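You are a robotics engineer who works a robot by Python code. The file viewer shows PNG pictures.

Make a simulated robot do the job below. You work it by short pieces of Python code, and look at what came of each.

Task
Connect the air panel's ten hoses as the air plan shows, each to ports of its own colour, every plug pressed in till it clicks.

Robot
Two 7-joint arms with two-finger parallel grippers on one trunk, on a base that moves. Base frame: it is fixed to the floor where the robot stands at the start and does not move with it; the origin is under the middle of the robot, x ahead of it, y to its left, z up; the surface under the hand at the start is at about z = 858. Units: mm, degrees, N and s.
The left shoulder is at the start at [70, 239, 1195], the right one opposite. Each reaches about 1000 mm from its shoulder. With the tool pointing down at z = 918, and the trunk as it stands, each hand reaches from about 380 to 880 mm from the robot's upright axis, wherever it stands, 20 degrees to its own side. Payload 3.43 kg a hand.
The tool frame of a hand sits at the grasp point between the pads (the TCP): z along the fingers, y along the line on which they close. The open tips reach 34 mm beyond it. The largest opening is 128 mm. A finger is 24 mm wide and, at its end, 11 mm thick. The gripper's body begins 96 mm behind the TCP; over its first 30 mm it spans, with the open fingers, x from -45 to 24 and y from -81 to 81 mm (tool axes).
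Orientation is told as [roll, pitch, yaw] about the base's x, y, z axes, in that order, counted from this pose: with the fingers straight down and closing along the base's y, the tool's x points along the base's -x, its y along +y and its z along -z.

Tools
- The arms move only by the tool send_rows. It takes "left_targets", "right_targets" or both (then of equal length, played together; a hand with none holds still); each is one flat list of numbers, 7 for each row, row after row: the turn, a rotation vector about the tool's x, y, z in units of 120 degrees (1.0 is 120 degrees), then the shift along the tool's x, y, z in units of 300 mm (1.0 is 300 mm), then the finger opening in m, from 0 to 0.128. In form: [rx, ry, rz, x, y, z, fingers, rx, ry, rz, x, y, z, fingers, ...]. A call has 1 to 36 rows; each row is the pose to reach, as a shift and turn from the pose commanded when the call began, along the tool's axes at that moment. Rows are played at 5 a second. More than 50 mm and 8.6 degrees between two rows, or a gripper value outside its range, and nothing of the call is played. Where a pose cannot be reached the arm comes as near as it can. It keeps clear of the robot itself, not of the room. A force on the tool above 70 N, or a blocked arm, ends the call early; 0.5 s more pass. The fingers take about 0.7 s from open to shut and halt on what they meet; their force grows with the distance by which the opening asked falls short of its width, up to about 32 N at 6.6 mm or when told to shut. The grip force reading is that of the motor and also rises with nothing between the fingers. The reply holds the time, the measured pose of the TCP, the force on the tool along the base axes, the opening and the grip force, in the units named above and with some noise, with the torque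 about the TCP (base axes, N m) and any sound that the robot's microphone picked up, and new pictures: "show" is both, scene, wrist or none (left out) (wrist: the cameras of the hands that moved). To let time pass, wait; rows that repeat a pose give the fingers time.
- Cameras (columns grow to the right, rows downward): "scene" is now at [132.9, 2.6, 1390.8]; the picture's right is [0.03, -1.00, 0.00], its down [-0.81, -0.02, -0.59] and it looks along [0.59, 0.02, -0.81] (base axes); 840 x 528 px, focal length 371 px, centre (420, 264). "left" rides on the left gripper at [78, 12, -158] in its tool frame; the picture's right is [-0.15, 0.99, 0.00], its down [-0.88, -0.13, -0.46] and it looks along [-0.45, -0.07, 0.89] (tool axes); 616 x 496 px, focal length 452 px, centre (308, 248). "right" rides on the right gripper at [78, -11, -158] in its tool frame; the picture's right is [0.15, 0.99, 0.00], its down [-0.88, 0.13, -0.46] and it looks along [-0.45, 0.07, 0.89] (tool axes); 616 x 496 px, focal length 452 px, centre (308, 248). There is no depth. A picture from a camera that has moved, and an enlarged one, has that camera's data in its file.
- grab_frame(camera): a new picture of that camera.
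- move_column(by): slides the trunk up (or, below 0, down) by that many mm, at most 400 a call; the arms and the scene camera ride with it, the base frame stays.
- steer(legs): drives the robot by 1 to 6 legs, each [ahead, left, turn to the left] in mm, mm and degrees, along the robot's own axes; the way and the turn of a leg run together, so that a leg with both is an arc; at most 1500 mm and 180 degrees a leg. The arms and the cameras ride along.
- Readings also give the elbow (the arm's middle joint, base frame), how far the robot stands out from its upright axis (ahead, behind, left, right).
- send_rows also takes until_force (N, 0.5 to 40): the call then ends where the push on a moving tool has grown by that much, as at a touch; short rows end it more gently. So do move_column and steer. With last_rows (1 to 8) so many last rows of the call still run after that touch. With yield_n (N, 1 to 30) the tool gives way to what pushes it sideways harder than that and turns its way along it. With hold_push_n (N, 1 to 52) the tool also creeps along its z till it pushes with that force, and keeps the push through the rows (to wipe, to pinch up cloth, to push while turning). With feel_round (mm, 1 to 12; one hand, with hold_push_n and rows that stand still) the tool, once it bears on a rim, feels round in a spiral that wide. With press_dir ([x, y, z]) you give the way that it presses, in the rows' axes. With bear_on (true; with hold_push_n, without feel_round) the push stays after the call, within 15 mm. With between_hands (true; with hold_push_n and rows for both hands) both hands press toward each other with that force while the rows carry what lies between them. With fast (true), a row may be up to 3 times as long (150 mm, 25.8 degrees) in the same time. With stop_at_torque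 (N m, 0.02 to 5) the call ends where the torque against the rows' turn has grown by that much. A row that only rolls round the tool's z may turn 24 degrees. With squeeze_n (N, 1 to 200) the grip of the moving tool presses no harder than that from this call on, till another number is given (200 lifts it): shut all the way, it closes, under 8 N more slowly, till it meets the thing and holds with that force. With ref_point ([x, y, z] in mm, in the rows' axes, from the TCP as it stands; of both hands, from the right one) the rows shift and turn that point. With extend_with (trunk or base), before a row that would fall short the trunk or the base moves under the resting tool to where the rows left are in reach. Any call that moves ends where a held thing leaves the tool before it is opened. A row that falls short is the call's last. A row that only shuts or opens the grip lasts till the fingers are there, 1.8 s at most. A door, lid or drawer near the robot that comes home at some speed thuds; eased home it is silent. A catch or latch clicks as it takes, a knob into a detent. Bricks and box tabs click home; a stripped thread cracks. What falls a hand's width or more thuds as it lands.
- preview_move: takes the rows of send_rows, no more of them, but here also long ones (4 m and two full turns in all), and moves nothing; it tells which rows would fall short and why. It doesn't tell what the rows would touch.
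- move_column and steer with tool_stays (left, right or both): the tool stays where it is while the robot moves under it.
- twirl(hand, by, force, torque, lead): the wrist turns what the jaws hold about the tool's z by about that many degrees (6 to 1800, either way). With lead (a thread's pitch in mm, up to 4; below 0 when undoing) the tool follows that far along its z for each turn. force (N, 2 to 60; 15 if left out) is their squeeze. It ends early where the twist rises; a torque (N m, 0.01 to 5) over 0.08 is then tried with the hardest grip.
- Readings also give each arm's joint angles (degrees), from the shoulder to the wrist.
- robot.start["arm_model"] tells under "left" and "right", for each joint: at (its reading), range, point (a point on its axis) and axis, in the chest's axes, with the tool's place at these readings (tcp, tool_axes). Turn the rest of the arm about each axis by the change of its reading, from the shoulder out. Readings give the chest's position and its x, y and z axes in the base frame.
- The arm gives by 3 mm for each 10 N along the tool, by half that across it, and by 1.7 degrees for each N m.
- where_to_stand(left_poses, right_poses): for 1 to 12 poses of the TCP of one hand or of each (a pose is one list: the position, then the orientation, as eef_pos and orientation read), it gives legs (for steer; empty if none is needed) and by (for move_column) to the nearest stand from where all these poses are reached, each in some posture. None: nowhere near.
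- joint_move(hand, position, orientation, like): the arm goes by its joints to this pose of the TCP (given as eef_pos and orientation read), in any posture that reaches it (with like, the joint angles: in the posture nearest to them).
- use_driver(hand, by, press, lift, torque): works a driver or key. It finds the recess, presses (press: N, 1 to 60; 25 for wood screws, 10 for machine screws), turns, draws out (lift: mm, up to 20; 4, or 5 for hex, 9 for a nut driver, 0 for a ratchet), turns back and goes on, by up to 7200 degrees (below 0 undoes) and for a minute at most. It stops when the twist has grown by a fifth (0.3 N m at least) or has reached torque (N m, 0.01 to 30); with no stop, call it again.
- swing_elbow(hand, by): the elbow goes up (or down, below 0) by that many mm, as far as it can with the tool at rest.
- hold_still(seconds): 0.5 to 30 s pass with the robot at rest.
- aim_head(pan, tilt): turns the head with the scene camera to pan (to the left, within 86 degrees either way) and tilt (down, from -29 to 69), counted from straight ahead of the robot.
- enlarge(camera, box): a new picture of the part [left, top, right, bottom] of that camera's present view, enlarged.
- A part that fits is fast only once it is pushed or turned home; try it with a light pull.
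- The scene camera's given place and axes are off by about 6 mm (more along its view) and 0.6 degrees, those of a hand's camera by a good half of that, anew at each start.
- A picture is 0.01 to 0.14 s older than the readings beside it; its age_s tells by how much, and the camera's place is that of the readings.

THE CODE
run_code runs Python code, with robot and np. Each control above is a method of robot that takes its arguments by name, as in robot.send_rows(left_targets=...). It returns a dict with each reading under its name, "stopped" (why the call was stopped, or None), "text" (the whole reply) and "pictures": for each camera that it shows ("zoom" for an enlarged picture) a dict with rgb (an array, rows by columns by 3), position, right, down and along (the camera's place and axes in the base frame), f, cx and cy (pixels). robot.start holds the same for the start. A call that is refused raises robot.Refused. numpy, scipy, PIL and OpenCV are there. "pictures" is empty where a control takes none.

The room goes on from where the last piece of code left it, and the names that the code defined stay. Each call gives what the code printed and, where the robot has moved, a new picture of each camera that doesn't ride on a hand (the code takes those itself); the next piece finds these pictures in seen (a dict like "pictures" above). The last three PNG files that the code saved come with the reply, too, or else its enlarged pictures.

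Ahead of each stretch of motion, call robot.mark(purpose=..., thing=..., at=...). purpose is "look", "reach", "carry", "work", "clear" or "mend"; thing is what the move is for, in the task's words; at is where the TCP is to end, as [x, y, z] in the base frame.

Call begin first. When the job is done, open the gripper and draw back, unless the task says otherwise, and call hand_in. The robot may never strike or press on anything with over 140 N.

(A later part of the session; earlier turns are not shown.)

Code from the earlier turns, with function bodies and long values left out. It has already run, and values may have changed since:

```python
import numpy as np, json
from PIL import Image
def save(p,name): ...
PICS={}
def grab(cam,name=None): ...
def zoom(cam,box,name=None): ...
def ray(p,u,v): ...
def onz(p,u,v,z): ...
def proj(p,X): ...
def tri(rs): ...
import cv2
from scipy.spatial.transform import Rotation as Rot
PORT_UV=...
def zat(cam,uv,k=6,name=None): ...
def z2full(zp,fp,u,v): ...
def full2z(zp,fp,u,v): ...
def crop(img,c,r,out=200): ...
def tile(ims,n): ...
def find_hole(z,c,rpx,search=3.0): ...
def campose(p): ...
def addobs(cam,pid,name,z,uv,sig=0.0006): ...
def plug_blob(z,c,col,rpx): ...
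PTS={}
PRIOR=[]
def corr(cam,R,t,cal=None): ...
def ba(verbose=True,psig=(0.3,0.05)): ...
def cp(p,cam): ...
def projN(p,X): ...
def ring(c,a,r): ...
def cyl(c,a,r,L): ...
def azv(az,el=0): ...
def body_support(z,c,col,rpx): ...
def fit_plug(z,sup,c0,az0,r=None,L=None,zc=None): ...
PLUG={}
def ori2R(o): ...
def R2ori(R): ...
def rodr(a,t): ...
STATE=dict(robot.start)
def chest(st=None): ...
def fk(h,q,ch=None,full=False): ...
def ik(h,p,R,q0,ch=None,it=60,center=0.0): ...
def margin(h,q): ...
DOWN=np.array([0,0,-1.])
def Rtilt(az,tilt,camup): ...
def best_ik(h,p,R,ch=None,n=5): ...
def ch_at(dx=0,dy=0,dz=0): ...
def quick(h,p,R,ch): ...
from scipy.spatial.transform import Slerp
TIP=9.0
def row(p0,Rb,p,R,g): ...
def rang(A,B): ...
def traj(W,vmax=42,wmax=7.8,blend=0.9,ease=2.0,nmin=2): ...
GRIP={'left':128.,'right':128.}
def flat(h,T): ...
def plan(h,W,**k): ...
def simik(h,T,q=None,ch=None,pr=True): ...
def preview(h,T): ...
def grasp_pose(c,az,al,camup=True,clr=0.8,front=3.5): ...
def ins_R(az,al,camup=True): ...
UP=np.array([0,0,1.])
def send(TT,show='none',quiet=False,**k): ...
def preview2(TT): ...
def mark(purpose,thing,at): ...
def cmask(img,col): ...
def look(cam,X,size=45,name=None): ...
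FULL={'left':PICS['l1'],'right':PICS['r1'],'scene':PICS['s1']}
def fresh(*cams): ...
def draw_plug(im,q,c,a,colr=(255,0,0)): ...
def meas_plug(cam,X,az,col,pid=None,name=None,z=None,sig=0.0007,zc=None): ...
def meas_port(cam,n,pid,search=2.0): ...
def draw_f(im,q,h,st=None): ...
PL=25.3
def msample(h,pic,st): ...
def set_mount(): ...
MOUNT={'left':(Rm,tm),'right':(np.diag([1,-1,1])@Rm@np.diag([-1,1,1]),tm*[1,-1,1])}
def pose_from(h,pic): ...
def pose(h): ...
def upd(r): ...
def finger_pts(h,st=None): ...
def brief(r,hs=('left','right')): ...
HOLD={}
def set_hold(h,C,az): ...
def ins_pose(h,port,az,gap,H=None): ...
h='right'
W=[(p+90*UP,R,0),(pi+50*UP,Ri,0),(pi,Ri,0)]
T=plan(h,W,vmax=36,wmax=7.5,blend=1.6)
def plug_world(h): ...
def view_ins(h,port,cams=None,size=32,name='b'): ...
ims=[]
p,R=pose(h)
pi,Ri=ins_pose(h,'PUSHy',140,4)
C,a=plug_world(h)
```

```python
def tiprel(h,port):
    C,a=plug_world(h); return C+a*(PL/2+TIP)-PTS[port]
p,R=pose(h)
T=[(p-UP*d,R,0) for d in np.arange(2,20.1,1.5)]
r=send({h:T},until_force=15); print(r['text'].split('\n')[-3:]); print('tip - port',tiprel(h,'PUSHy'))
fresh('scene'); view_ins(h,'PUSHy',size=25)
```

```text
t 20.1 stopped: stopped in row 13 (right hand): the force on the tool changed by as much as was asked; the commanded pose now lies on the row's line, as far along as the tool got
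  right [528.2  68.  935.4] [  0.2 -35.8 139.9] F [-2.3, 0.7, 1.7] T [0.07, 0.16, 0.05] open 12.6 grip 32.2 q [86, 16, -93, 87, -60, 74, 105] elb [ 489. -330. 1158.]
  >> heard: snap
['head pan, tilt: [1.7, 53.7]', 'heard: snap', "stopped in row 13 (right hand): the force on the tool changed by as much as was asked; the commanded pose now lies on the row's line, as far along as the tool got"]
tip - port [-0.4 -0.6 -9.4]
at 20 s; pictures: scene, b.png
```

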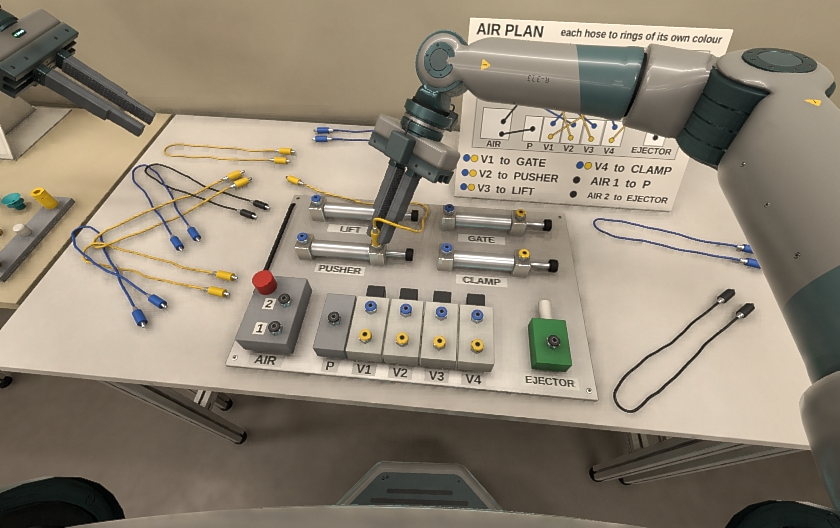

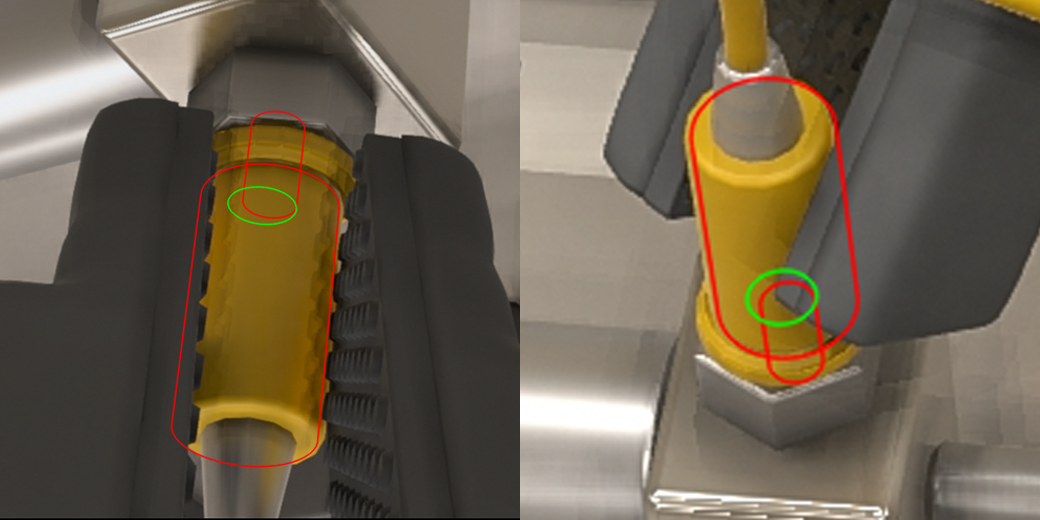

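```python
p,R=pose(h)
r=send({h:[(p+UP*0.8,R,0),(p+UP*1.8,R,0),(p+UP*1.8,R,0),(p+UP*1.8,R,0)]}); print(r['text']); print('tip - port',tiprel(h,'PUSHy'))
fresh('scene','left')
zoom('scene',[260,150,470,282],'a')
sq=cp(FULL['scene'],'scene'); X=onz(sq,294,179,855.9); print(X)
ims=[]
for cam in ('scene','left'):
    r=meas_plug(cam,X,70,'y'); print(r[:3]); ims.append(r[3])
Image.fromarray(tile(ims,2)).save('b.png')
```

```text
t 21.0 stopped: None
  right [528.6  67.9 935.5] [ -0.2 -35.5 140. ] F [-0.8, 2.0, -3.1] T [0.04, 0.06, -0.03] open 12.6 grip 31.6 q [86, 17, -93, 88, -60, 74, 105] elb [ 488. -331. 1162.]
time: 21.0
left_eef_pos: [650.4, 480.3, 1041.4]
left_orientation: [-0.1, 45.3, 85.3]
left_force: [0.3, 0.8, -0.1]
left_mean force: [-0.15, 0.31, 0.02]
left_wrist_torque: [0.02, -0.02, 0.03]
left_opening: 21.5
left_grip_force: 0.1
left_joint angles: [91.8, 57.8, -89.9, 53.1, -45.3, 97.7, -95.5]
left_elbow: [330.0, 585.9, 1202.6]
right_eef_pos: [527.1, 68.1, 937.3]
right_orientation: [-0.2, -35.5, 140.1]
right_force: [-0.8, 2.0, -3.1]
right_mean force: [-0.6, 2.62, -1.8]
right_wrist_torque: [0.04, 0.06, -0.03]
right_opening: 12.6
right_grip_force: 31.6
right_joint angles: [85.7, 16.7, -93.0, 87.7, -60.0, 73.7, 105.0]
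right_elbow: [488.5, -331.4, 1161.5]
right joints allow a turn about the tool's z of: [110.0, -280.0]
trunk travel left (down, up): [-674.0, 266.0]
robot x, y, heading: [-0.3, 1.3, -0.2]
stands out: [725.0, 299.0, 705.0, 397.0]
chest position: [6.1, 2.2, 1194.2]
chest axes: [[1.0, 0.0001, -0.0047], [-0.0001, 1.0, -0.0022], [0.0047, 0.0022, 1.0]]
head pan, tilt: [1.7, 53.7]
tip - port [ 0.2 -0.7 -9.4]
[708.7 277.  855.9]
(array([704.5, 275.5, 855.9]), np.float64(62.788074591408765), np.float64(0.43160982282324145))
(array([704.1, 275. , 855.9]), np.float64(63.935034855550114), np.float64(0.10825055550024851))
at 21 s; pictures: scene, a.png, b.png
```

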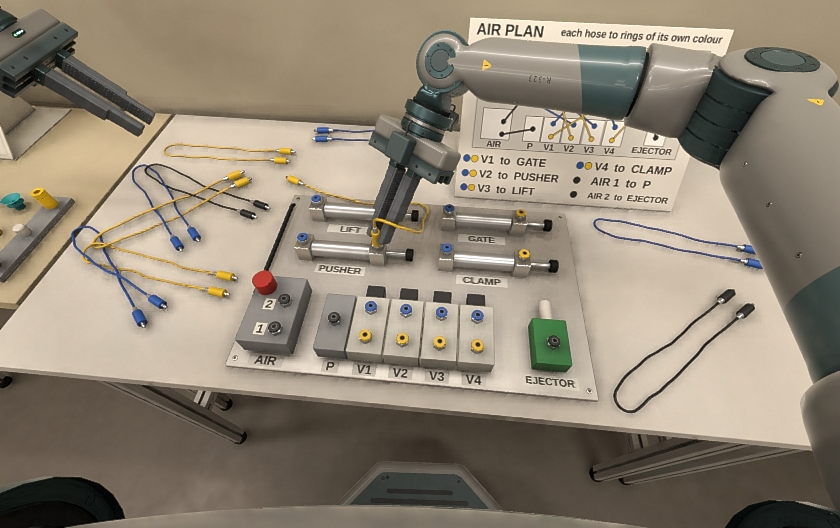

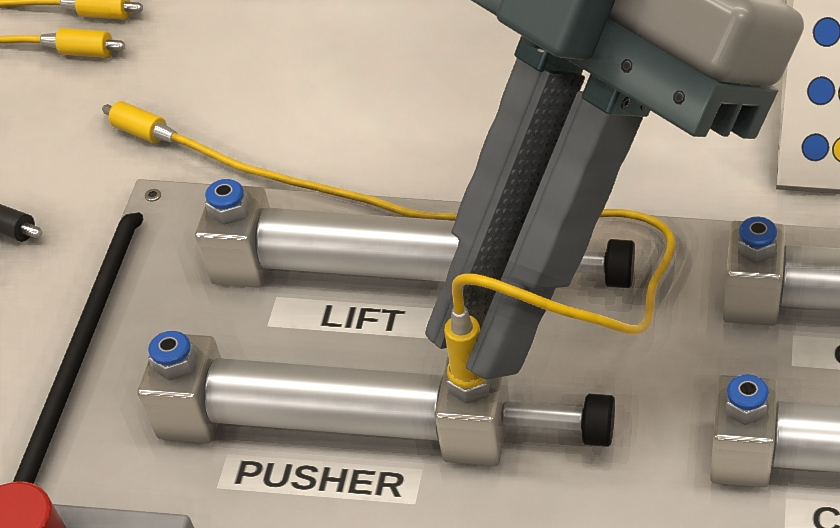

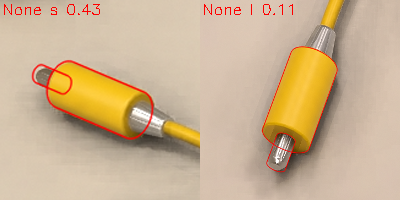

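```python
def path_check(h,T,every=2):
    for t in T[::every]+[T[-1]]:
        p_,R_,g=t; tips=p_+np.array([[a,b*(g/2+11),34] for a in(12,-12) for b in (1,-1)])@R_.T
        print('   tcp',p_,'low tip z %.0f'%tips[:,2].min(),'cam',p_+R_@MOUNT[h][1])
DONE={'PUSHy':'Y2b'}
h='right'
p,R=pose(h)
mark('clear','yellow plug in the PUSHER yellow port',p-R[:,2]*75)
C=np.array([704.2,275.2,856.0]); az=63.8; TABLE=849.1
pg,Rg,ct,at=grasp_pose(C,az,56)
p1=p-UP*1.0
T1=[(p1,R,24),(p1,R,24)]
W=[(p1,R,24),(p1-R[:,2]*80,R,24),(pg+130*UP-azv(az)*40,Rg,26),(pg+40*UP,Rg,26)]
T2=traj(W,vmax=36,wmax=7.8,blend=1.4)
simik(h,T1+T2); print(preview(h,T1+T2)); path_check(h,T2,3)
```

```text
n 26 err 0.0 worst 27 [79, 4, -96, 77, -120, 27, 25] end [79, 4, -96, 77, -120, 27, 25]
every row is in reach
   tcp [532.5  64.5 941.7] low tip z 907 cam [ 658.4  -26.8 1025.5]
   tcp [568.7  45.9 999.6] low tip z 963 cam [ 693.2  -39.3 1091.5]
   tcp [ 588.9   77.8 1001.7] low tip z 961 cam [ 697.8   14.  1125.3]
   tcp [ 608.8  110.  1003.3] low tip z 963 cam [ 688.8   60.5 1152.9]
   tcp [ 628.8  142.2 1004.9] low tip z 963 cam [ 670.8   97.5 1170.6]
   tcp [ 648.8  174.4 1006.6] low tip z 967 cam [ 649.9  124.  1175.9]
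   tcp [ 668.8  206.7 1008.2] low tip z 975 cam [ 632.4  141.1 1168.2]
   tcp [688.2 242.6 951. ] low tip z 922 cam [ 639.1  168.9 1103.9]
   tcp [694.5 255.5 918.9] low tip z 890 cam [ 645.4  181.7 1071.7]
at 21 s; pictures: scene
```

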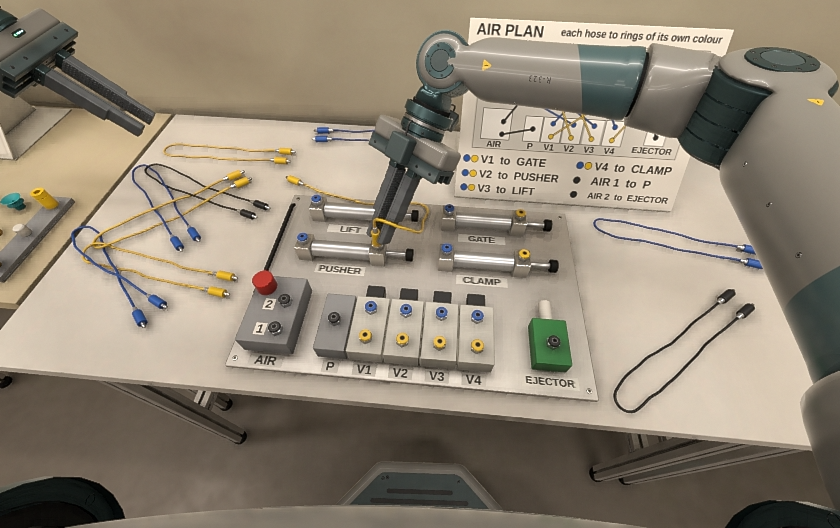

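```python
def boxpts(x0,x1,y0,y1,z0,z1,st=7):
    g=np.stack(np.meshgrid(*[np.linspace(a,b,max(2,int(abs(b-a)/st)+2)) for a,b in((x0,x1),(y0,y1),(z0,z1))],indexing='ij'),-1)
    m=np.ones(g.shape[:3],bool); m[1:-1,1:-1,1:-1]=False; return g[m]
def gparts(h,g):
    f=np.vstack([boxpts(-12,12,g/2,g/2+11,14,34,4),boxpts(-12,12,g/2,g/2+18,-30,14,5),boxpts(-13,13,g/2,g/2+25,-96,-30,6)])
    c=MOUNT[h][1]+boxpts(-23,23,-23,23,-28,4)@MOUNT[h][0].T
    return dict(fing=np.vstack([f,f*[1,-1,1]]),body=np.vstack([boxpts(-45,24,-81,81,-126,-96),boxpts(-45,45,-60,60,-205,-126,10)]),cam=c)
PO=PTS['LIFTb'].copy(); PEX=(PTS['LIFTb']-PTS['PUSHb']); PEX[2]=0; PEX/=np.linalg.norm(PEX); PEY=np.cross(UP,PEX)
def pl(X): return np.stack([(X-PO)@PEX,(X-PO)@PEY,X[...,2]],-1)
def dbox(Q,lo,hi):
    d=np.maximum(np.array(lo)-Q,Q-np.array(hi)); return np.linalg.norm(np.maximum(d,0),axis=1)+np.minimum(d.max(1),0)
def dpost(X,c,r,top):
    d=np.c_[np.linalg.norm(X[:,:2]-c[:2],axis=1)-r,X[:,2]-top]; return np.linalg.norm(np.maximum(d,0),axis=1)+np.minimum(d.max(1),0)
sq=cp(FULL['scene'],'scene'); KNOB=onz(sq,262,279,918); print('knob',KNOB)
def obst(X,skip=()):
    Q=pl(X); o={}
    for n in ('LIFT','PUSH','GATE','CLAMP'):
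        b=pl(PTS[n+'b']); o[n+'cyl']=dbox(Q,[b[0]-15,b[1]-140,800],[b[0]+15,b[1]+15,892]); o[n+'rod']=dbox(Q,[b[0]-10,b[1]-196,800],[b[0]+10,b[1]-140,884])
    a=pl(PTS['V4y']); b=pl(PTS['P']); o['valves']=dbox(Q,[a[0]-25,a[1]-27,800],[a[0]+85,b[1]+24,890])
    a=pl(PTS['A1']); o['air']=dbox(Q,[a[0]-26,a[1]-30,800],[a[0]+72,a[1]+50,895]); o['knob']=dpost(X,KNOB,18,922)
    a=pl(PTS['EJ']); o['ej']=dbox(Q,[a[0]-36,a[1]-25,800],[a[0]+65,a[1]+30,892])
    a=pl(PTS['scrNR']); b=pl(PTS['scrFL']); o['plate']=dbox(Q,[a[0]-13,a[1]-13,800],[b[0]+13,b[1]+13,857])
    for n in PORT_UV:
        if n in skip: continue
        o[n]=dpost(X,PTS[n],10,PTS[n][2])
        if n in DONE: o[n]=np.minimum(o[n],dpost(X,PTS[n],7,PTS[n][2]+36))
    e1=np.array([190,-6,245.]);e1/=np.linalg.norm(e1); e2=np.array([-.035,-1,0]); e3=np.cross(e1,e2); B=(X-np.array([662,-57,851.]))@np.c_[e1,e2,e3]
    o['plan']=dbox(B,[0,0,-8],[320,420,8]); o['table']=X[:,2]-TABLE
    return o
def clearance(h,T,skip=(),pr=True,lim=25):
    res={}
    for i,(p_,R_,g) in enumerate(T):
        for part,P in gparts(h,max(g,12.6)).items():
            for n,d in obst(p_+P@R_.T,skip).items():
                m=d.min()
                if m<res.get((part,n),(1e9,))[0]: res[(part,n)]=(m,i)
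    L=sorted([(round(float(v[0]),1),k[0],k[1],v[1]) for k,v in res.items() if v[0]<lim])
    if pr: print('  clear:',L[:9])
    return L
for al in (56,53,50):
    pg,Rg,ct,at=grasp_pose(C,az,al); clearance(h,[(pg,Rg,26)])
clearance(h,T2,skip=('PUSHy',));
```

```text
knob [424.  242.8 918. ]
  clear: [(0.8, 'fing', 'table', 0), (3.2, 'body', 'LIFTcyl', 0), (3.5, 'body', 'LIFTb', 0), (7.9, 'fing', 'plate', 0), (13.2, 'fing', 'LIFTb', 0), (14.8, 'fing', 'LIFTcyl', 0)]
  clear: [(0.8, 'fing', 'table', 0), (4.8, 'body', 'LIFTb', 0), (8.9, 'fing', 'plate', 0), (9.8, 'body', 'LIFTcyl', 0), (18.2, 'fing', 'LIFTb', 0), (19.2, 'fing', 'LIFTcyl', 0)]
  clear: [(0.8, 'fing', 'table', 0), (6.6, 'body', 'LIFTb', 0), (10.0, 'fing', 'plate', 0), (16.2, 'body', 'LIFTcyl', 0), (23.0, 'fing', 'LIFTb', 0), (23.5, 'fing', 'LIFTcyl', 0)]
  clear: [(16.0, 'fing', 'PUSHcyl', 0), (23.0, 'fing', 'PUSHrod', 0)]
at 21 s; pictures: none, as the robot has not moved
```

```python
AL=49
pg,Rg,ct,at=grasp_pose(C,az,AL); clearance(h,[(pg,Rg,24)])
p,R=pose(h); p1=p-UP*1.0
T1=[(p1,R,24),(p1,R,24)]
W=[(p1,R,24),(p1-R[:,2]*80,R,24),(pg+135*UP-azv(az)*30,Rg,24),(pg+35*UP,Rg,24)]
T2=traj(W,vmax=36,wmax=7.8,blend=1.4)
print(preview(h,T1+T2)); clearance(h,T2,skip=('PUSHy',))
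mark('reach','yellow hose for V2 to PUSHER, second plug',pg)
r=send({h:T1+T2}); print('target',T2[-1][0],R2ori(T2[-1][1]))
fresh('scene'); save(FULL[h],'a.png')
r=meas_plug(h,C,az,'y'); print(r[:3]); Image.fromarray(r[3]).save('b.png'); zoom('scene',[260,150,470,282],'c');
```

```text
clear: [(0.8, 'fing', 'table', 0), (7.8, 'body', 'LIFTb', 0), (10.3, 'fing', 'plate', 0), (18.3, 'body', 'LIFTcyl', 0)]
every row is in reach
  clear: [(15.9, 'fing', 'PUSHcyl', 0), (22.9, 'fing', 'PUSHrod', 0)]
t 26.8 stopped: None
  right [694.4 256.3 917.2] [  -0.5   49.  -116.5] F [-0.1, 0.5, 0.0] T [0.0, 0.01, 0.01] open 23.4 grip 0.3 q [81, 2, -95, 76, -112, 35, 19] elb [ 494. -221. 1120.]
target [695.6 257.7 916.3] [   0.    49.  -116.2]
(array([703.6, 274.6, 856. ]), np.float64(63.936860494373896), np.float64(0.11213246447235244))
at 27 s; pictures: scene, a.png, b.png, c.png
```

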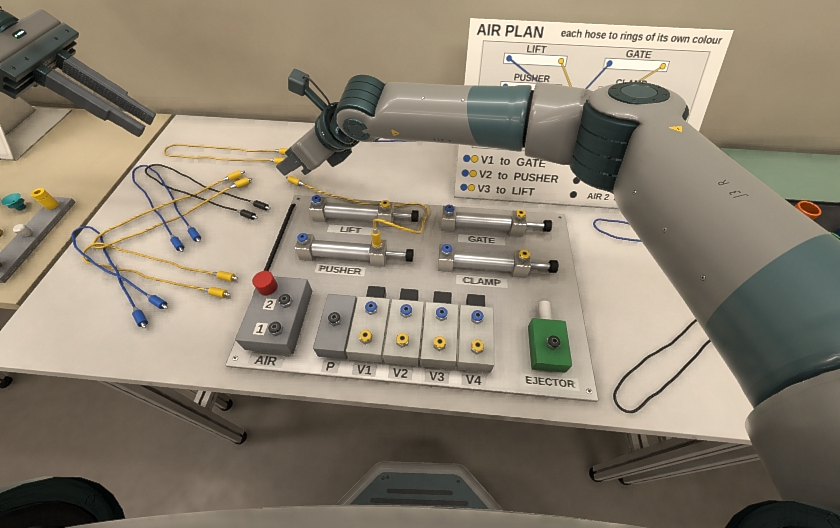

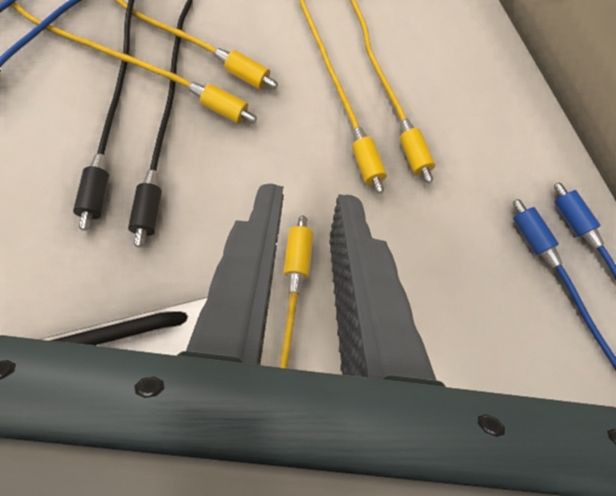

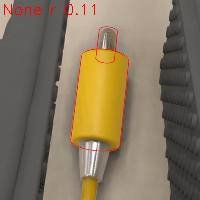

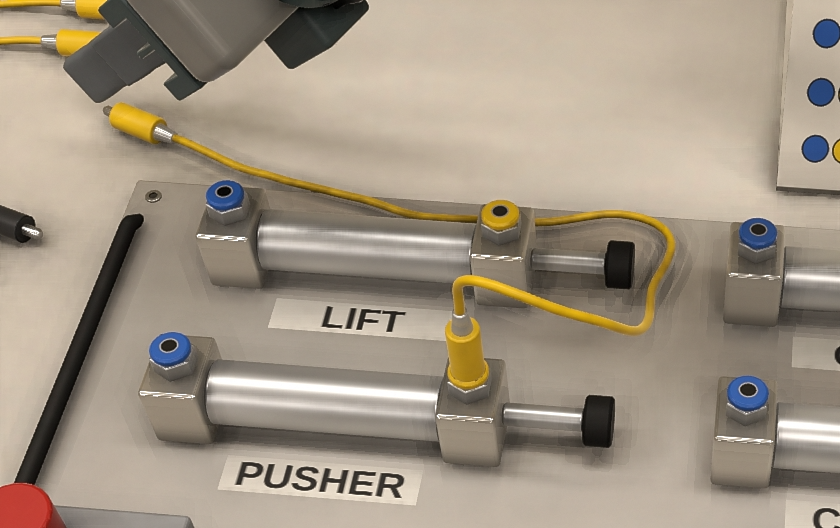

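```python
def overlay_model(h,name='a',size=170):
    p,R=pose(h); z=look('scene',p-R[:,2]*110,size); q=cp(z,'scene'); im=np.clip((z['rgb']/255.)**0.7*255,0,255).astype(np.uint8)
    import itertools
    for b in ((-45,24,-81,81,-126,-96),(-45,45,-60,60,-205,-126)):
        V=np.array(list(itertools.product(b[0:2],b[2:4],b[4:6]))); U=projN(q,p+V@R.T).astype(int)
        for i in range(8):
            for j in range(i):
                if (V[i]!=V[j]).sum()==1: cv2.line(im,tuple(U[i].tolist()),tuple(U[j].tolist()),(255,0,0),1)
    U=projN(q,p+gparts(h,20)['cam']@R.T).astype(np.int32); cv2.polylines(im,[cv2.convexHull(U)],True,(0,255,0),1)
    Image.fromarray(im).save(name+'.png'); return q
qa=overlay_model('right')
fresh('left'); save(FULL['left'],'b.png')
Image.fromarray(cv2.resize(np.clip((PICS['s1']['rgb'][40:200,250:430]/255.)**0.7*255,0,255).astype(np.uint8),None,fx=4,fy=4,interpolation=cv2.INTER_CUBIC)).save('c.png')
```

```text
at 27 s; pictures: a.png, b.png, c.png
```

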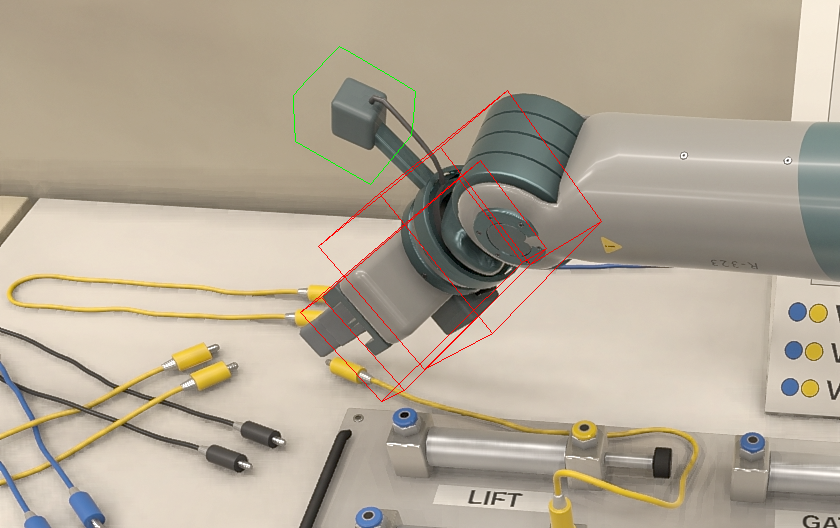

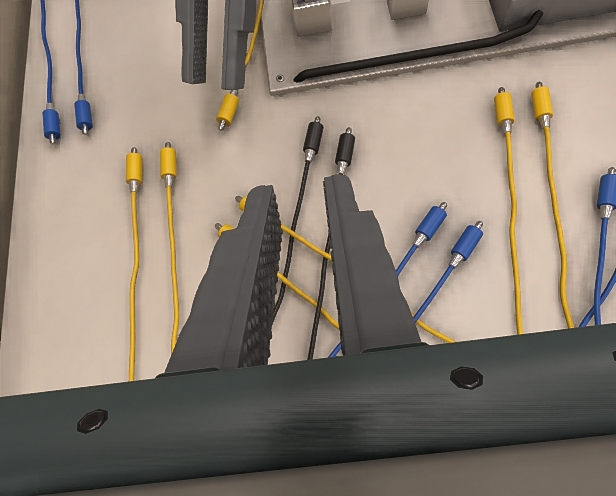

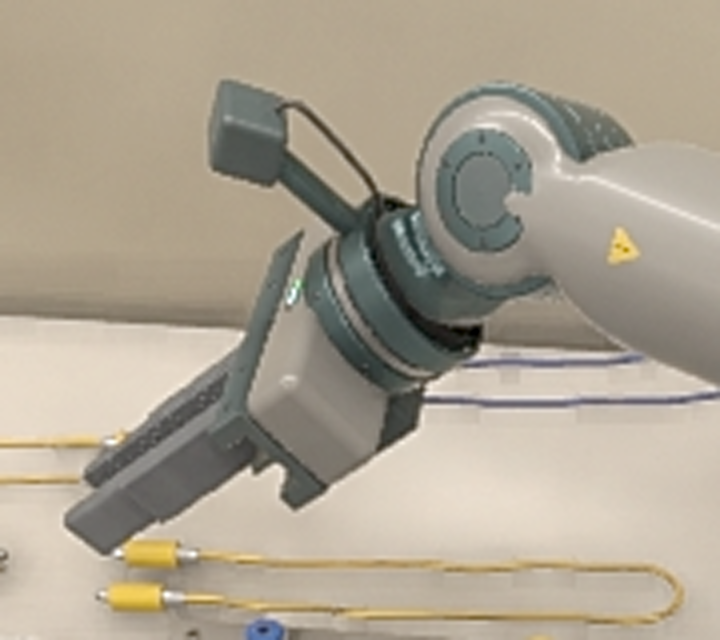

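```python
def do_grasp(h,C,az,al,g=None,camup=True,clr=0.7,front=3.5):
    g=g or GRIP[h]
    pg,Rg,ct,at=grasp_pose(C,az,al,camup,clr=clr,front=front)
    p,R=pose(h)
    T=plan(h,[(pg+10*UP,Rg,g),(pg,Rg,g)],vmax=16,ease=1.5,blend=0.4)+[(pg,Rg,g),(pg,Rg,0),(pg,Rg,0)]
    r=send({h:T}); print('target',pg,R2ori(Rg)); set_hold(h,C,az); return r
C,az,e,im=meas_plug(h,C,az,'y')
do_grasp(h,C,az,AL)
def view_hold(h,name='a'):
    C_,a_=plug_world(h); z=look(h,C_,26); q=cp(z,h); im=z['rgb'].copy(); draw_plug(im,q,C_,a_); Image.fromarray(im).save(name+'.png')
view_hold(h)
p,R=pose(h)
pi,Ri=ins_pose(h,'V2y',135,14)
Rm_=Slerp([0,1],Rot.from_matrix([R,Ri]))
W=[(p+100*UP,R,0),(np.array([620,20,1020.]),Rm_(0.5).as_matrix(),0),(np.array([470,-35,1015.]),Rm_(0.8).as_matrix(),0),(pi+45*UP,Ri,0),(pi,Ri,0)]
T=plan(h,W,vmax=36,wmax=7.5,blend=1.6)
simik(h,T); print(preview(h,T)); clearance(h,T[1:]); path_check(h,T,3)
```

```text
t 28.6 stopped: None
  right [695.7 258.  881.5] [   0.    49.2 -116. ] F [-0.6, -0.1, 0.2] T [0.0, -0.01, -0.02] open 12.6 grip 31.7 q [78, 1, -97, 73, -114, 32, 18] elb [ 488. -212. 1103.]
target [695.  257.  881.2] [   0.    49.  -116.1]
hold [-7.23, 0.0, 30.6] axis angle from z 40.83525892757361
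n 24 err 0.0 worst 21 [90, 32, -94, 123, -61, 59, 126] end [87, 31, -96, 123, -64, 57, 126]
every row is in reach
  clear: [(20.9, 'fing', 'V2y', 22)]
   tcp [695.7 258.  890.3] low tip z 859 cam [ 655.1  201.  1052.5]
   tcp [692.9 249.1 977. ] low tip z 945 cam [ 656.1  194.1 1140.8]
   tcp [668.9 173.8 995.1] low tip z 959 cam [ 667.9  131.  1166.5]
   tcp [ 643.5   93.9 1008. ] low tip z 970 cam [ 683.    54.9 1175.8]
   tcp [ 611.    20.2 1019. ] low tip z 983 cam [ 687.7  -25.2 1171.5]
   tcp [ 530.  -13. 1017.] low tip z 979 cam [ 635.5  -73.8 1145. ]
   tcp [ 444.4  -22.9 1011.5] low tip z 975 cam [ 565.9 -106.1 1109.2]
   tcp [366.8  12.1 986.6] low tip z 953 cam [ 489.9  -93.3 1057. ]
   tcp [363.   13.9 955.3] low tip z 922 cam [ 485.8  -92.7 1024.4]
at 29 s; pictures: scene, a.png
```

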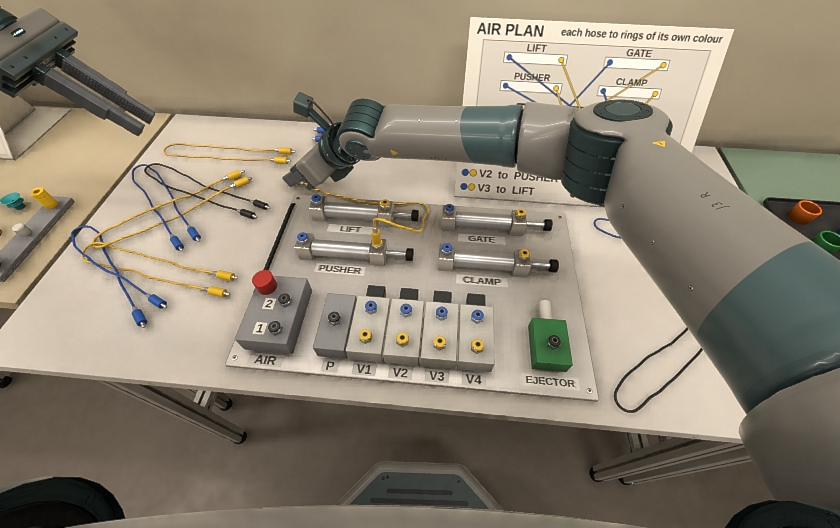

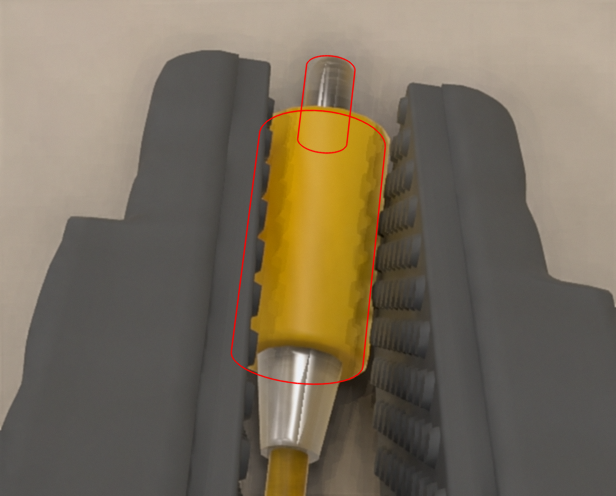

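```python
HOLD[h]['c'][1]=0.4
pi,Ri=ins_pose(h,'V2y',135,7)
W=[(p+110*UP,R,0),(np.array([620,20,1030.]),Rm_(0.5).as_matrix(),0),(np.array([470,-35,1020.]),Rm_(0.8).as_matrix(),0),(pi+55*UP,Ri,0),(pi+12*UP,Ri,0)]
def carry_rows(h,W,pi,Ri,vmax=36,wmax=7.5,blend=1.5):
    T=plan(h,W,vmax=vmax,wmax=wmax,blend=blend); pe=T[-1][0]
    return T+[(pe+(pi-pe)*0.7,Ri,0),(pi,Ri,0)]
T=carry_rows(h,W,pi,Ri)
mark('carry','yellow hose, second plug to V2 yellow port',pi-16*UP)
r=send({h:T}); print('target',pi,R2ori(Ri)); print('tip - port',tiprel(h,'V2y'))
fresh('scene'); save(FULL[h],'a.png'); view_ins(h,'V2y',size=25); zoom('scene',[270,180,540,350],'c');
```

```text
t 34.5 stopped: None
  right [364.9  15.2 949.6] [  0.4 -40.5 135. ] F [0.1, -0.7, -0.2] T [-0.02, 0.01, 0.02] open 12.6 grip 32.2 q [88, 31, -98, 123, -65, 56, 126] elb [ 452. -428. 1172.]
target [363.3  14.2 948.3] [ -0.  -40.8 135. ]
tip - port [1.6 0.7 8.1]
at 35 s; pictures: scene, a.png, b.png, c.png
```

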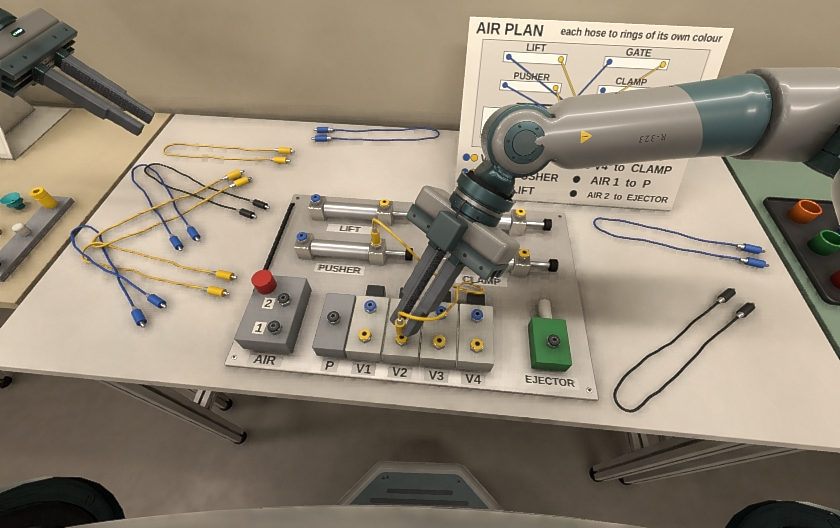

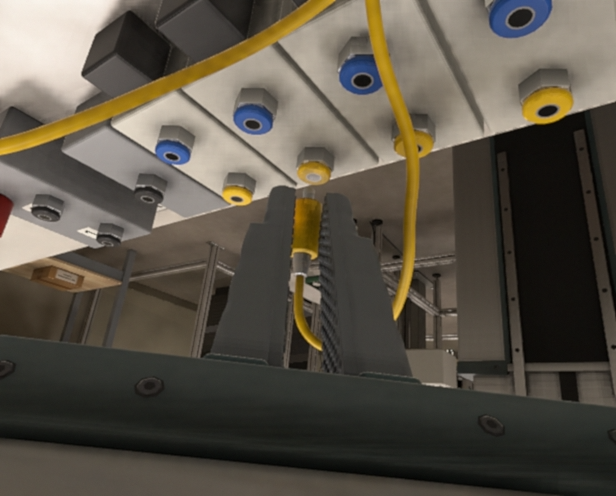

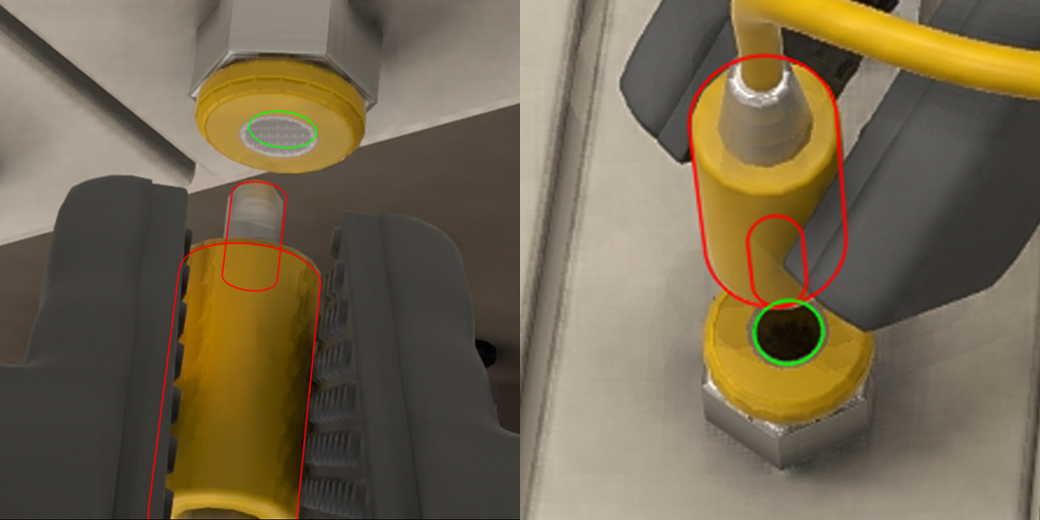

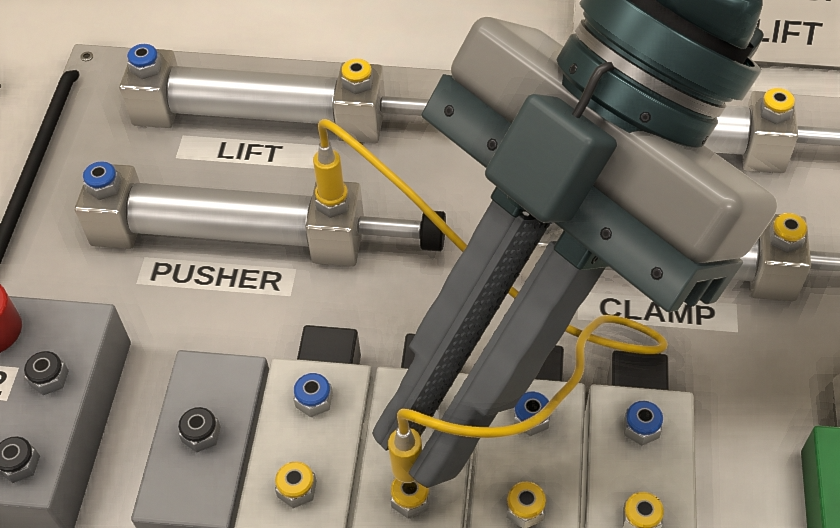

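```python
def heard(r): return [l for l in r['text'].split('\n') if l.startswith('heard')]
def press(h,port,az,off=(0,0,0),force=16,step=2.0):
    X=PTS[port]+np.array(off,float); g0=tiprel(h,port)[2]
    gaps=list(np.arange(min(g0-1.5,4.5),-18.5,-step))
    T=[ins_pose(h,X,az,g)+(0,) for g in gaps]
    r=send({h:T},until_force=force); d=tiprel(h,port); print('tip - port',d,heard(r))
    return r,d
def tug(h,port):
    p,R=pose(h); d0=tiprel(h,port)
    r=send({h:[(p+UP*1.2,R,0)]+[(p+UP*2.4,R,0)]*3},quiet=True); d=tiprel(h,port)
    print('tug: mean force',r.get(h+'_mean force'),'rise %.1f'%(d[2]-d0[2]),heard(r)); return r
ims=[]
for n in ['V1b','V2b','V3b','V4b','V1y','V4y','P','A1','A2']:
    r=meas_port('right',n,'r3',search=3.5 if n[0] in 'PA' else 2)
    if r: print(n,None if r[0] is None else r[0]-PTS[n]); ims.append(r[1])
Image.fromarray(tile(ims,5)).save('a.png')
ba()
mark('work','press the yellow plug into the V2 yellow port',ins_pose(h,'V2y',135,-9)[0])
r,d=press(h,'V2y',135)
if heard(r) and d[2]<-7.5: tug(h,'V2y')
fresh('scene'); view_ins(h,'V2y',size=25)
```

```text
V1b [-0.6  1.6  0. ]
V2b [-0.6  1.1  0. ]
V3b [-0.6  0.7  0. ]
V4b [-0.5  0.5  0. ]
V1y [-0.9  1.5  0. ]
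V4y [-0.6  0.5  0. ]
P [ 8.8 -8.6  0. ]
A1 None
A2 None
rms 0.23375801888404552 n 117
scene [0.99, 7.6, 8.81, -0.59, 0.21, -0.09] sd [0.76, 0.84, 0.68, 0.07, 0.07, 0.06]
left [1.53, 1.16, 3.73, 0.07, 0.25, 0.17] sd [0.91, 0.99, 0.66, 0.13, 0.1, 0.07]
right [0.8, -1.31, -4.1, 0.05, -0.05, -0.25] sd [0.34, 0.42, 0.39, 0.06, 0.06, 0.05]
{'zEJ': (898.5, 49.7), 'zP': (901.7, 0.5), 'za': (905.6, 49.8), 'zc': (903.6, 0.4), 'zp': (856.2, 0.3), 'zs': (858.4, 0.6), 'zv': (901.5, 0.4)}
bad []
t 37.5 stopped: stopped in row 12 (right hand): the force on the tool changed by as much as was asked; the commanded pose now lies on the row's line, as far along as the tool got
  right [363.1  13.6 932.4] [ -0.1 -41.  134.8] F [-0.1, 0.2, -1.1] T [0.04, 0.05, 0.0] open 12.6 grip 31.8 q [86, 31, -99, 124, -67, 54, 126] elb [ 452. -436. 1161.]
  >> heard: snap
tip - port [-0.2 -0.5 -9.1] ['heard: snap']
tug: mean force [0.26, 2.98, -3.66] rise 0.5 []
at 38 s; pictures: scene, a.png, b.png
```

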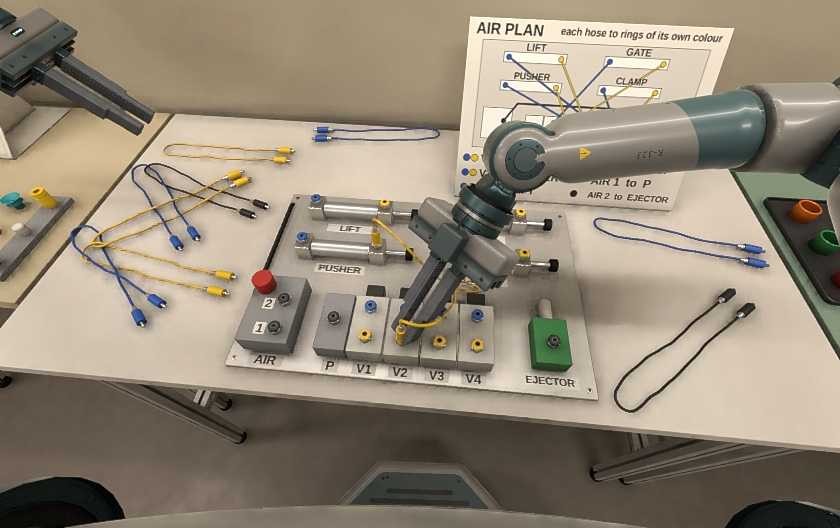

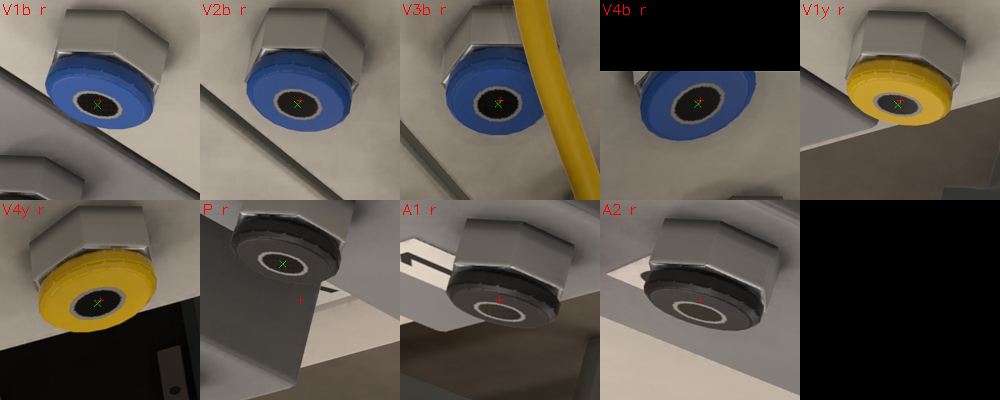

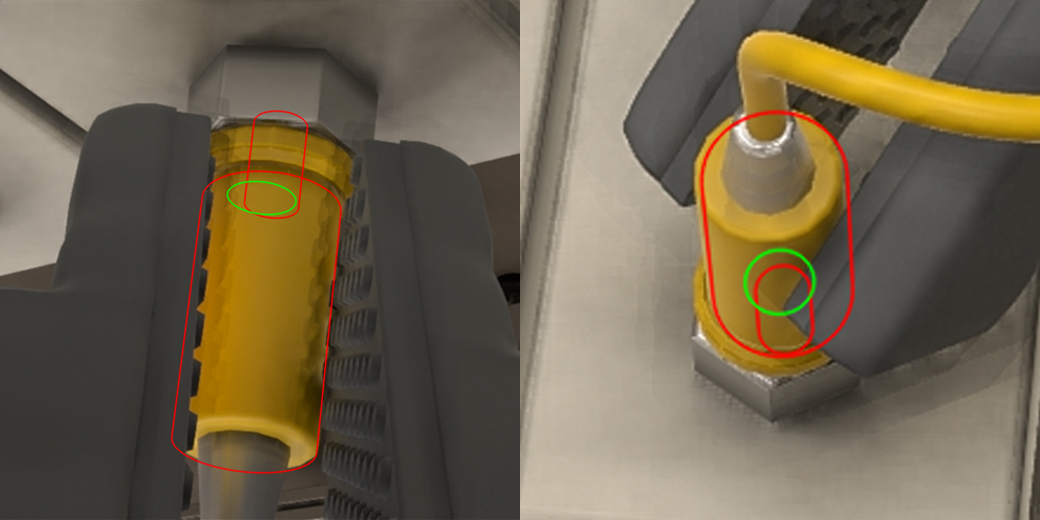

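```python
DONE['V2y']='Y2a'
save(FULL['right'],'a.png'); zoom('right',[420,60,616,400],'b')
sq=cp(FULL['scene'],'scene')
for uv in ((0,371),(200,389),(420,408),(640,429),(840,447)): print(onz(sq,*uv,TABLE))
for n in PLUG: print(n,PTS[n],round(PLUG[n][2]),end=' | ')
```

```text
[298.1 609.6 849.1]
[281.5 313.7 849.1]
[265.2   4.8 849.1]
[ 247.2 -288.2  849.1]
[ 233.1 -541.6  849.1]
Y1a [796.5 314.7 856.2] -95 | Y1b [764.6 317.1 856.2] -95 | Y2a [709.5 288.5 856.2] 90 | Y2b [677.6 288.3 856.2] 89 | Y3a [715.1 402.  856.2] -53 | Y3b [693.6 380.4 856.2] -51 | Y4a [467.8 337.5 856.2] -102 | Y4b [436.1 340.5 856.2] -102 | B1a [874.2 246.4 856.2] 93 | B1b [842.3 244.3 856.2] 93 | B2a [533.1 446.8 856.2] -136 | B2b [555.6 424.7 856.2] -137 | B3a [385.6 444.8 856.2] -136 | B3b [415.  429.8 856.2] -118 | B4a [ 550.7 -572.8  865.1] -106 | B4b [ 520.3 -564.1  865.1] -106 | K1a [632.8 324.4 856.2] -113 | K1b [608.3 342.5 856.2] -112 | K2a [ 455.  -487.2  865.1] -53 | K2b [ 428.9 -504.9  865.1] -55 |
at 38 s; pictures: a.png, b.png
```

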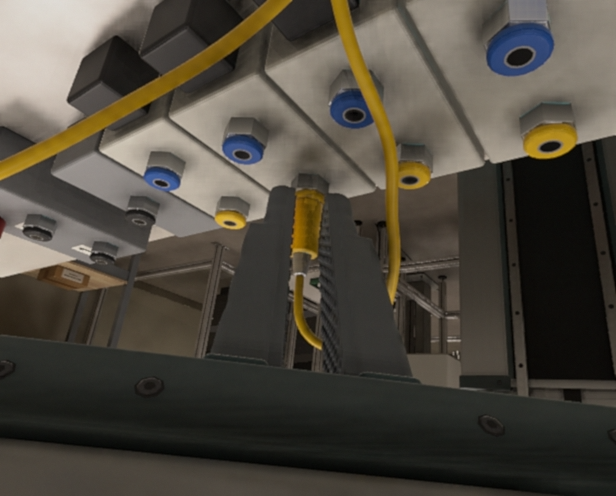

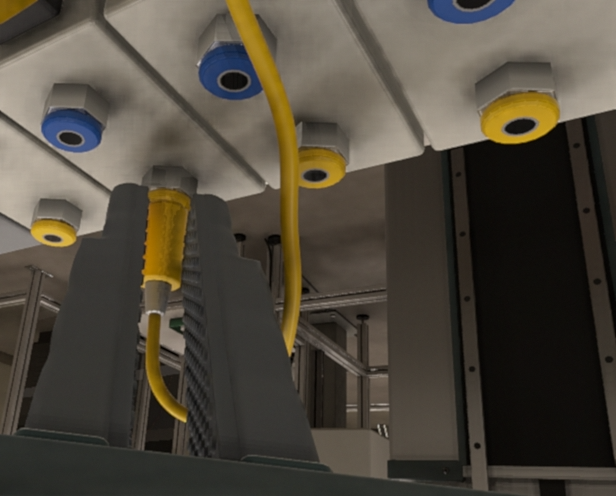

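```python
rq=cp(FULL['right'],'right')
def onx(p,u,v,x):
    o,d=ray(p,u,v); return o+d*(x-o[0])/d[0]
for x in (-100,-50,0,50,100): print(x,onx(rq,513,252,x),onx(rq,609,251,x),onx(rq,460,252,x),onx(rq,560,400,x))
def CH(dx=0,dy=0,dz=0):
    Rc,tc=chest(); return Rc,tc+np.array([dx,dy,dz])
ql=STATE['left_joint angles']
for dx in (60,80,100,120):
  for n in ('B1b','B1a','Y1b','Y1a'):
    s=''
    for al in (42,48,54):
      for up in (True,False):
        p_,R_,_,_=grasp_pose(PTS[n],PLUG[n][2],al,up)
        o=best_ik('left',p_,R_,CH(dx),n=3); s+=' | %d%s '%(al,'U' if up else 'D')+('-' if not o else '%d e%d j7 %d'%(o[0][0],o[0][1][3],o[0][1][6]))
    print(dx,n,s)
```

```text
-100 [-100.    58.8  751.5] [-100.   -46.6  768.3] [-100.   130.2  739.2] [-100.    20.8  937.2]
-50 [-50.   45.6 772.9] [-50.  -50.9 788.3] [-50.  110.8 761.7] [-50.   10.8 942.8]
0 [  0.   32.3 794.3] [  0.  -55.2 808.2] [  0.   91.4 784.1] [  0.    0.7 948.3]
50 [ 50.   19.  815.7] [ 50.  -59.5 828.2] [ 50.   72.1 806.5] [ 50.   -9.3 953.9]
100 [100.    5.7 837. ] [100.  -63.8 848.2] [100.   52.7 829. ] [100.  -19.4 959.5]
60 B1b  | 42U 16 e31 j7 126 | 42D 14 e31 j7 -54 | 48U 14 e21 j7 121 | 48D 14 e21 j7 -58 | 54U 8 e10 j7 116 | 54D 8 e10 j7 -63
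60 B1a  | 42U - | 42D - | 48U - | 48D - | 54U - | 54D -
60 Y1b  | 42U 34 e55 j7 87 | 42D 33 e55 j7 90 | 48U 28 e50 j7 -92 | 48D 31 e50 j7 85 | 54U 26 e45 j7 -97 | 54D 27 e45 j7 80
60 Y1a  | 42U 27 e43 j7 -93 | 42D 29 e43 j7 85 | 48U 24 e36 j7 -98 | 48D 26 e36 j7 80 | 54U 20 e26 j7 -105 | 54D 21 e26 j7 74
80 B1b  | 42U 16 e43 j7 133 | 42D 14 e43 j7 -46 | 48U 13 e38 j7 131 | 48D 13 e37 j7 -48 | 54U 10 e30 j7 128 | 54D 10 e30 j7 -51
80 B1a  | 42U 17 e20 j7 119 | 42D 16 e20 j7 -61 | 48U 8 e10 j7 114 | 48D 8 e10 j7 -65 | 54U - | 54D -
80 Y1b  | 42U 35 e62 j7 90 | 42D 35 e62 j7 92 | 48U 30 e58 j7 -90 | 48D 33 e58 j7 88 | 54U 28 e53 j7 -94 | 54D 30 e53 j7 83
80 Y1a  | 42U 30 e51 j7 85 | 42D 32 e51 j7 88 | 48U 27 e46 j7 -94 | 48D 29 e46 j7 84 | 54U 24 e39 j7 -99 | 54D 26 e39 j7 79
100 B1b  | 42U 13 e52 j7 138 | 42D 14 e52 j7 -40 | 48U 11 e48 j7 137 | 48D 13 e48 j7 -41 | 54U 9 e42 j7 136 | 54D 10 e42 j7 -43
100 B1a  | 42U 16 e37 j7 129 | 42D 14 e37 j7 -50 | 48U 13 e31 j7 127 | 48D 14 e31 j7 -52 | 54U 12 e20 j7 122 | 54D 12 e20 j7 -57
100 Y1b  | 42U 36 e68 j7 92 | 42D 37 e68 j7 94 | 48U 32 e64 j7 -87 | 48D 35 e64 j7 90 | 54U 30 e59 j7 -92 | 54D 33 e59 j7 85
100 Y1a  | 42U 35 e59 j7 88 | 42D 34 e59 j7 91 | 48U 29 e54 j7 -91 | 48D 32 e54 j7 86 | 54U 27 e48 j7 -95 | 54D 29 e48 j7 82
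120 B1b  | 42U 13 e59 j7 143 | 42D 15 e59 j7 -36 | 48U 12 e55 j7 143 | 48D 13 e55 j7 -36 | 54U 9 e51 j7 142 | 54D 10 e51 j7 -37
120 B1a  | 42U 16 e48 j7 135 | 42D 14 e47 j7 -44 | 48U 12 e43 j7 134 | 48D 13 e43 j7 -45 | 54U 10 e37 j7 132 | 54D 10 e37 j7 -47
120 Y1b  | 42U 36 e73 j7 93 | 42D 38 e73 j7 96 | 48U 34 e70 j7 -85 | 48D 37 e70 j7 91 | 54U 32 e65 j7 -90 | 54D 35 e65 j7 86
120 Y1a  | 42U 35 e65 j7 91 | 42D 36 e65 j7 93 | 48U 31 e61 j7 -88 | 48D 34 e61 j7 89 | 54U 29 e56 j7 -93 | 54D 32 e56 j7 84
at 38 s; pictures: none, as the robot has not moved
```

```python
def fmap(h,ports,azs,tilt,camup,ch):
    for n in ports:
        row_=[]
        for az in azs:
            R=Rtilt(az,tilt,camup); b=quick(h,PTS[n]+[0,0,12]-30*R[:,2],R,ch)
            row_.append('     -     ' if b is None else '%3d(%3d,%4d)'%(b[0],b[1][3],b[1][6]))
        print('%7s %5s'%(n,h),' '.join(row_))
azs=[-90,-105,-120,-135,-150,-180,150,120]
for dx,dz in ((115,0),(115,120),(45,0),(45,120),(0,0),(0,120),(-50,0)):
    print('dx',dx,'dz',dz,azs); fmap('left',['V3b','V3y'],azs,43,True,CH(dx,0,dz))
```

```text
dx 115 dz 0 [-90, -105, -120, -135, -150, -180, 150, 120]
    V3b  left      -           -        2(141, -19)   9(134, -37)  16(127, -53)  29(114, -81)  23(107,-105)  11(105,-125)
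    V3y  left      -           -           -        2(141, -29)   9(134, -45)  21(122, -74)  22(113, -98)   9(111,-117)
dx 115 dz 120 [-90, -105, -120, -135, -150, -180, 150, 120]
    V3b  left      -        3(140, -17)  10(133, -34)  17(126, -49)  24(119, -63)  32(107, -88)  23(100,-109)  11( 98,-127)
    V3y  left      -           -        4(139, -30)  10(133, -42)  17(126, -56)  29(114, -81)  22(106,-102)   9(104,-119)
dx 45 dz 0 [-90, -105, -120, -135, -150, -180, 150, 120]
    V3b  left      -        5(138, -11)  13(130, -31)  21(122, -48)  28(115, -65)  27(103, -92)  19( 96,-117)  12( 96,-136)
    V3y  left      -           -        5(138, -23)  13(130, -41)  20(123, -57)  30(111, -85)  22(104,-109)  12(103,-129)
dx 45 dz 120 [-90, -105, -120, -135, -150, -180, 150, 120]
    V3b  left   6(137,  -3)  13(130, -21)  20(123, -42)  28(115, -59)  35(108, -73)  28( 96, -98)  20( 89,-120)  12( 89,-138)
    V3y  left      -        6(137, -15)  13(130, -36)  20(123, -52)  27(116, -66)  31(104, -92)  22( 97,-113)  11( 96,-130)
dx 0 dz 0 [-90, -105, -120, -135, -150, -180, 150, 120]
    V3b  left   4(139,   2)  12(131, -18)  21(122, -38)  29(114, -55)  35(107, -71)  24( 94, -99)  15( 88,-124)  10( 89,-144)
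    V3y  left      -        5(138, -12)  13(130, -31)  20(123, -48)  28(115, -65)  27(103, -92)  19( 96,-117)  13( 97,-136)
dx 0 dz 120 [-90, -105, -120, -135, -150, -180, 150, 120]
    V3b  left  12(131,  -4)  20(123, -28)  28(115, -49)  36(107, -64)  37(100, -79)  26( 87,-105)  17( 81,-127)  11( 82,-145)
    V3y  left   6(137,   0)  13(130, -21)  20(123, -42)  28(115, -59)  35(108, -73)  28( 96, -98)  20( 90,-120)  12( 90,-138)
dx -50 dz 0 [-90, -105, -120, -135, -150, -180, 150, 120]
    V3b  left  13(130,  -2)  21(122, -26)  30(113, -44)  38(105, -63)  32( 97, -79)  21( 84,-107)  11( 77,-132)   7( 80,-152)
    V3y  left   5(138,   1)  13(130, -19)  21(122, -39)  29(114, -56)  35(106, -72)  24( 94,-100)  15( 87,-125)  10( 89,-144)
at 38 s; pictures: none, as the robot has not moved
```

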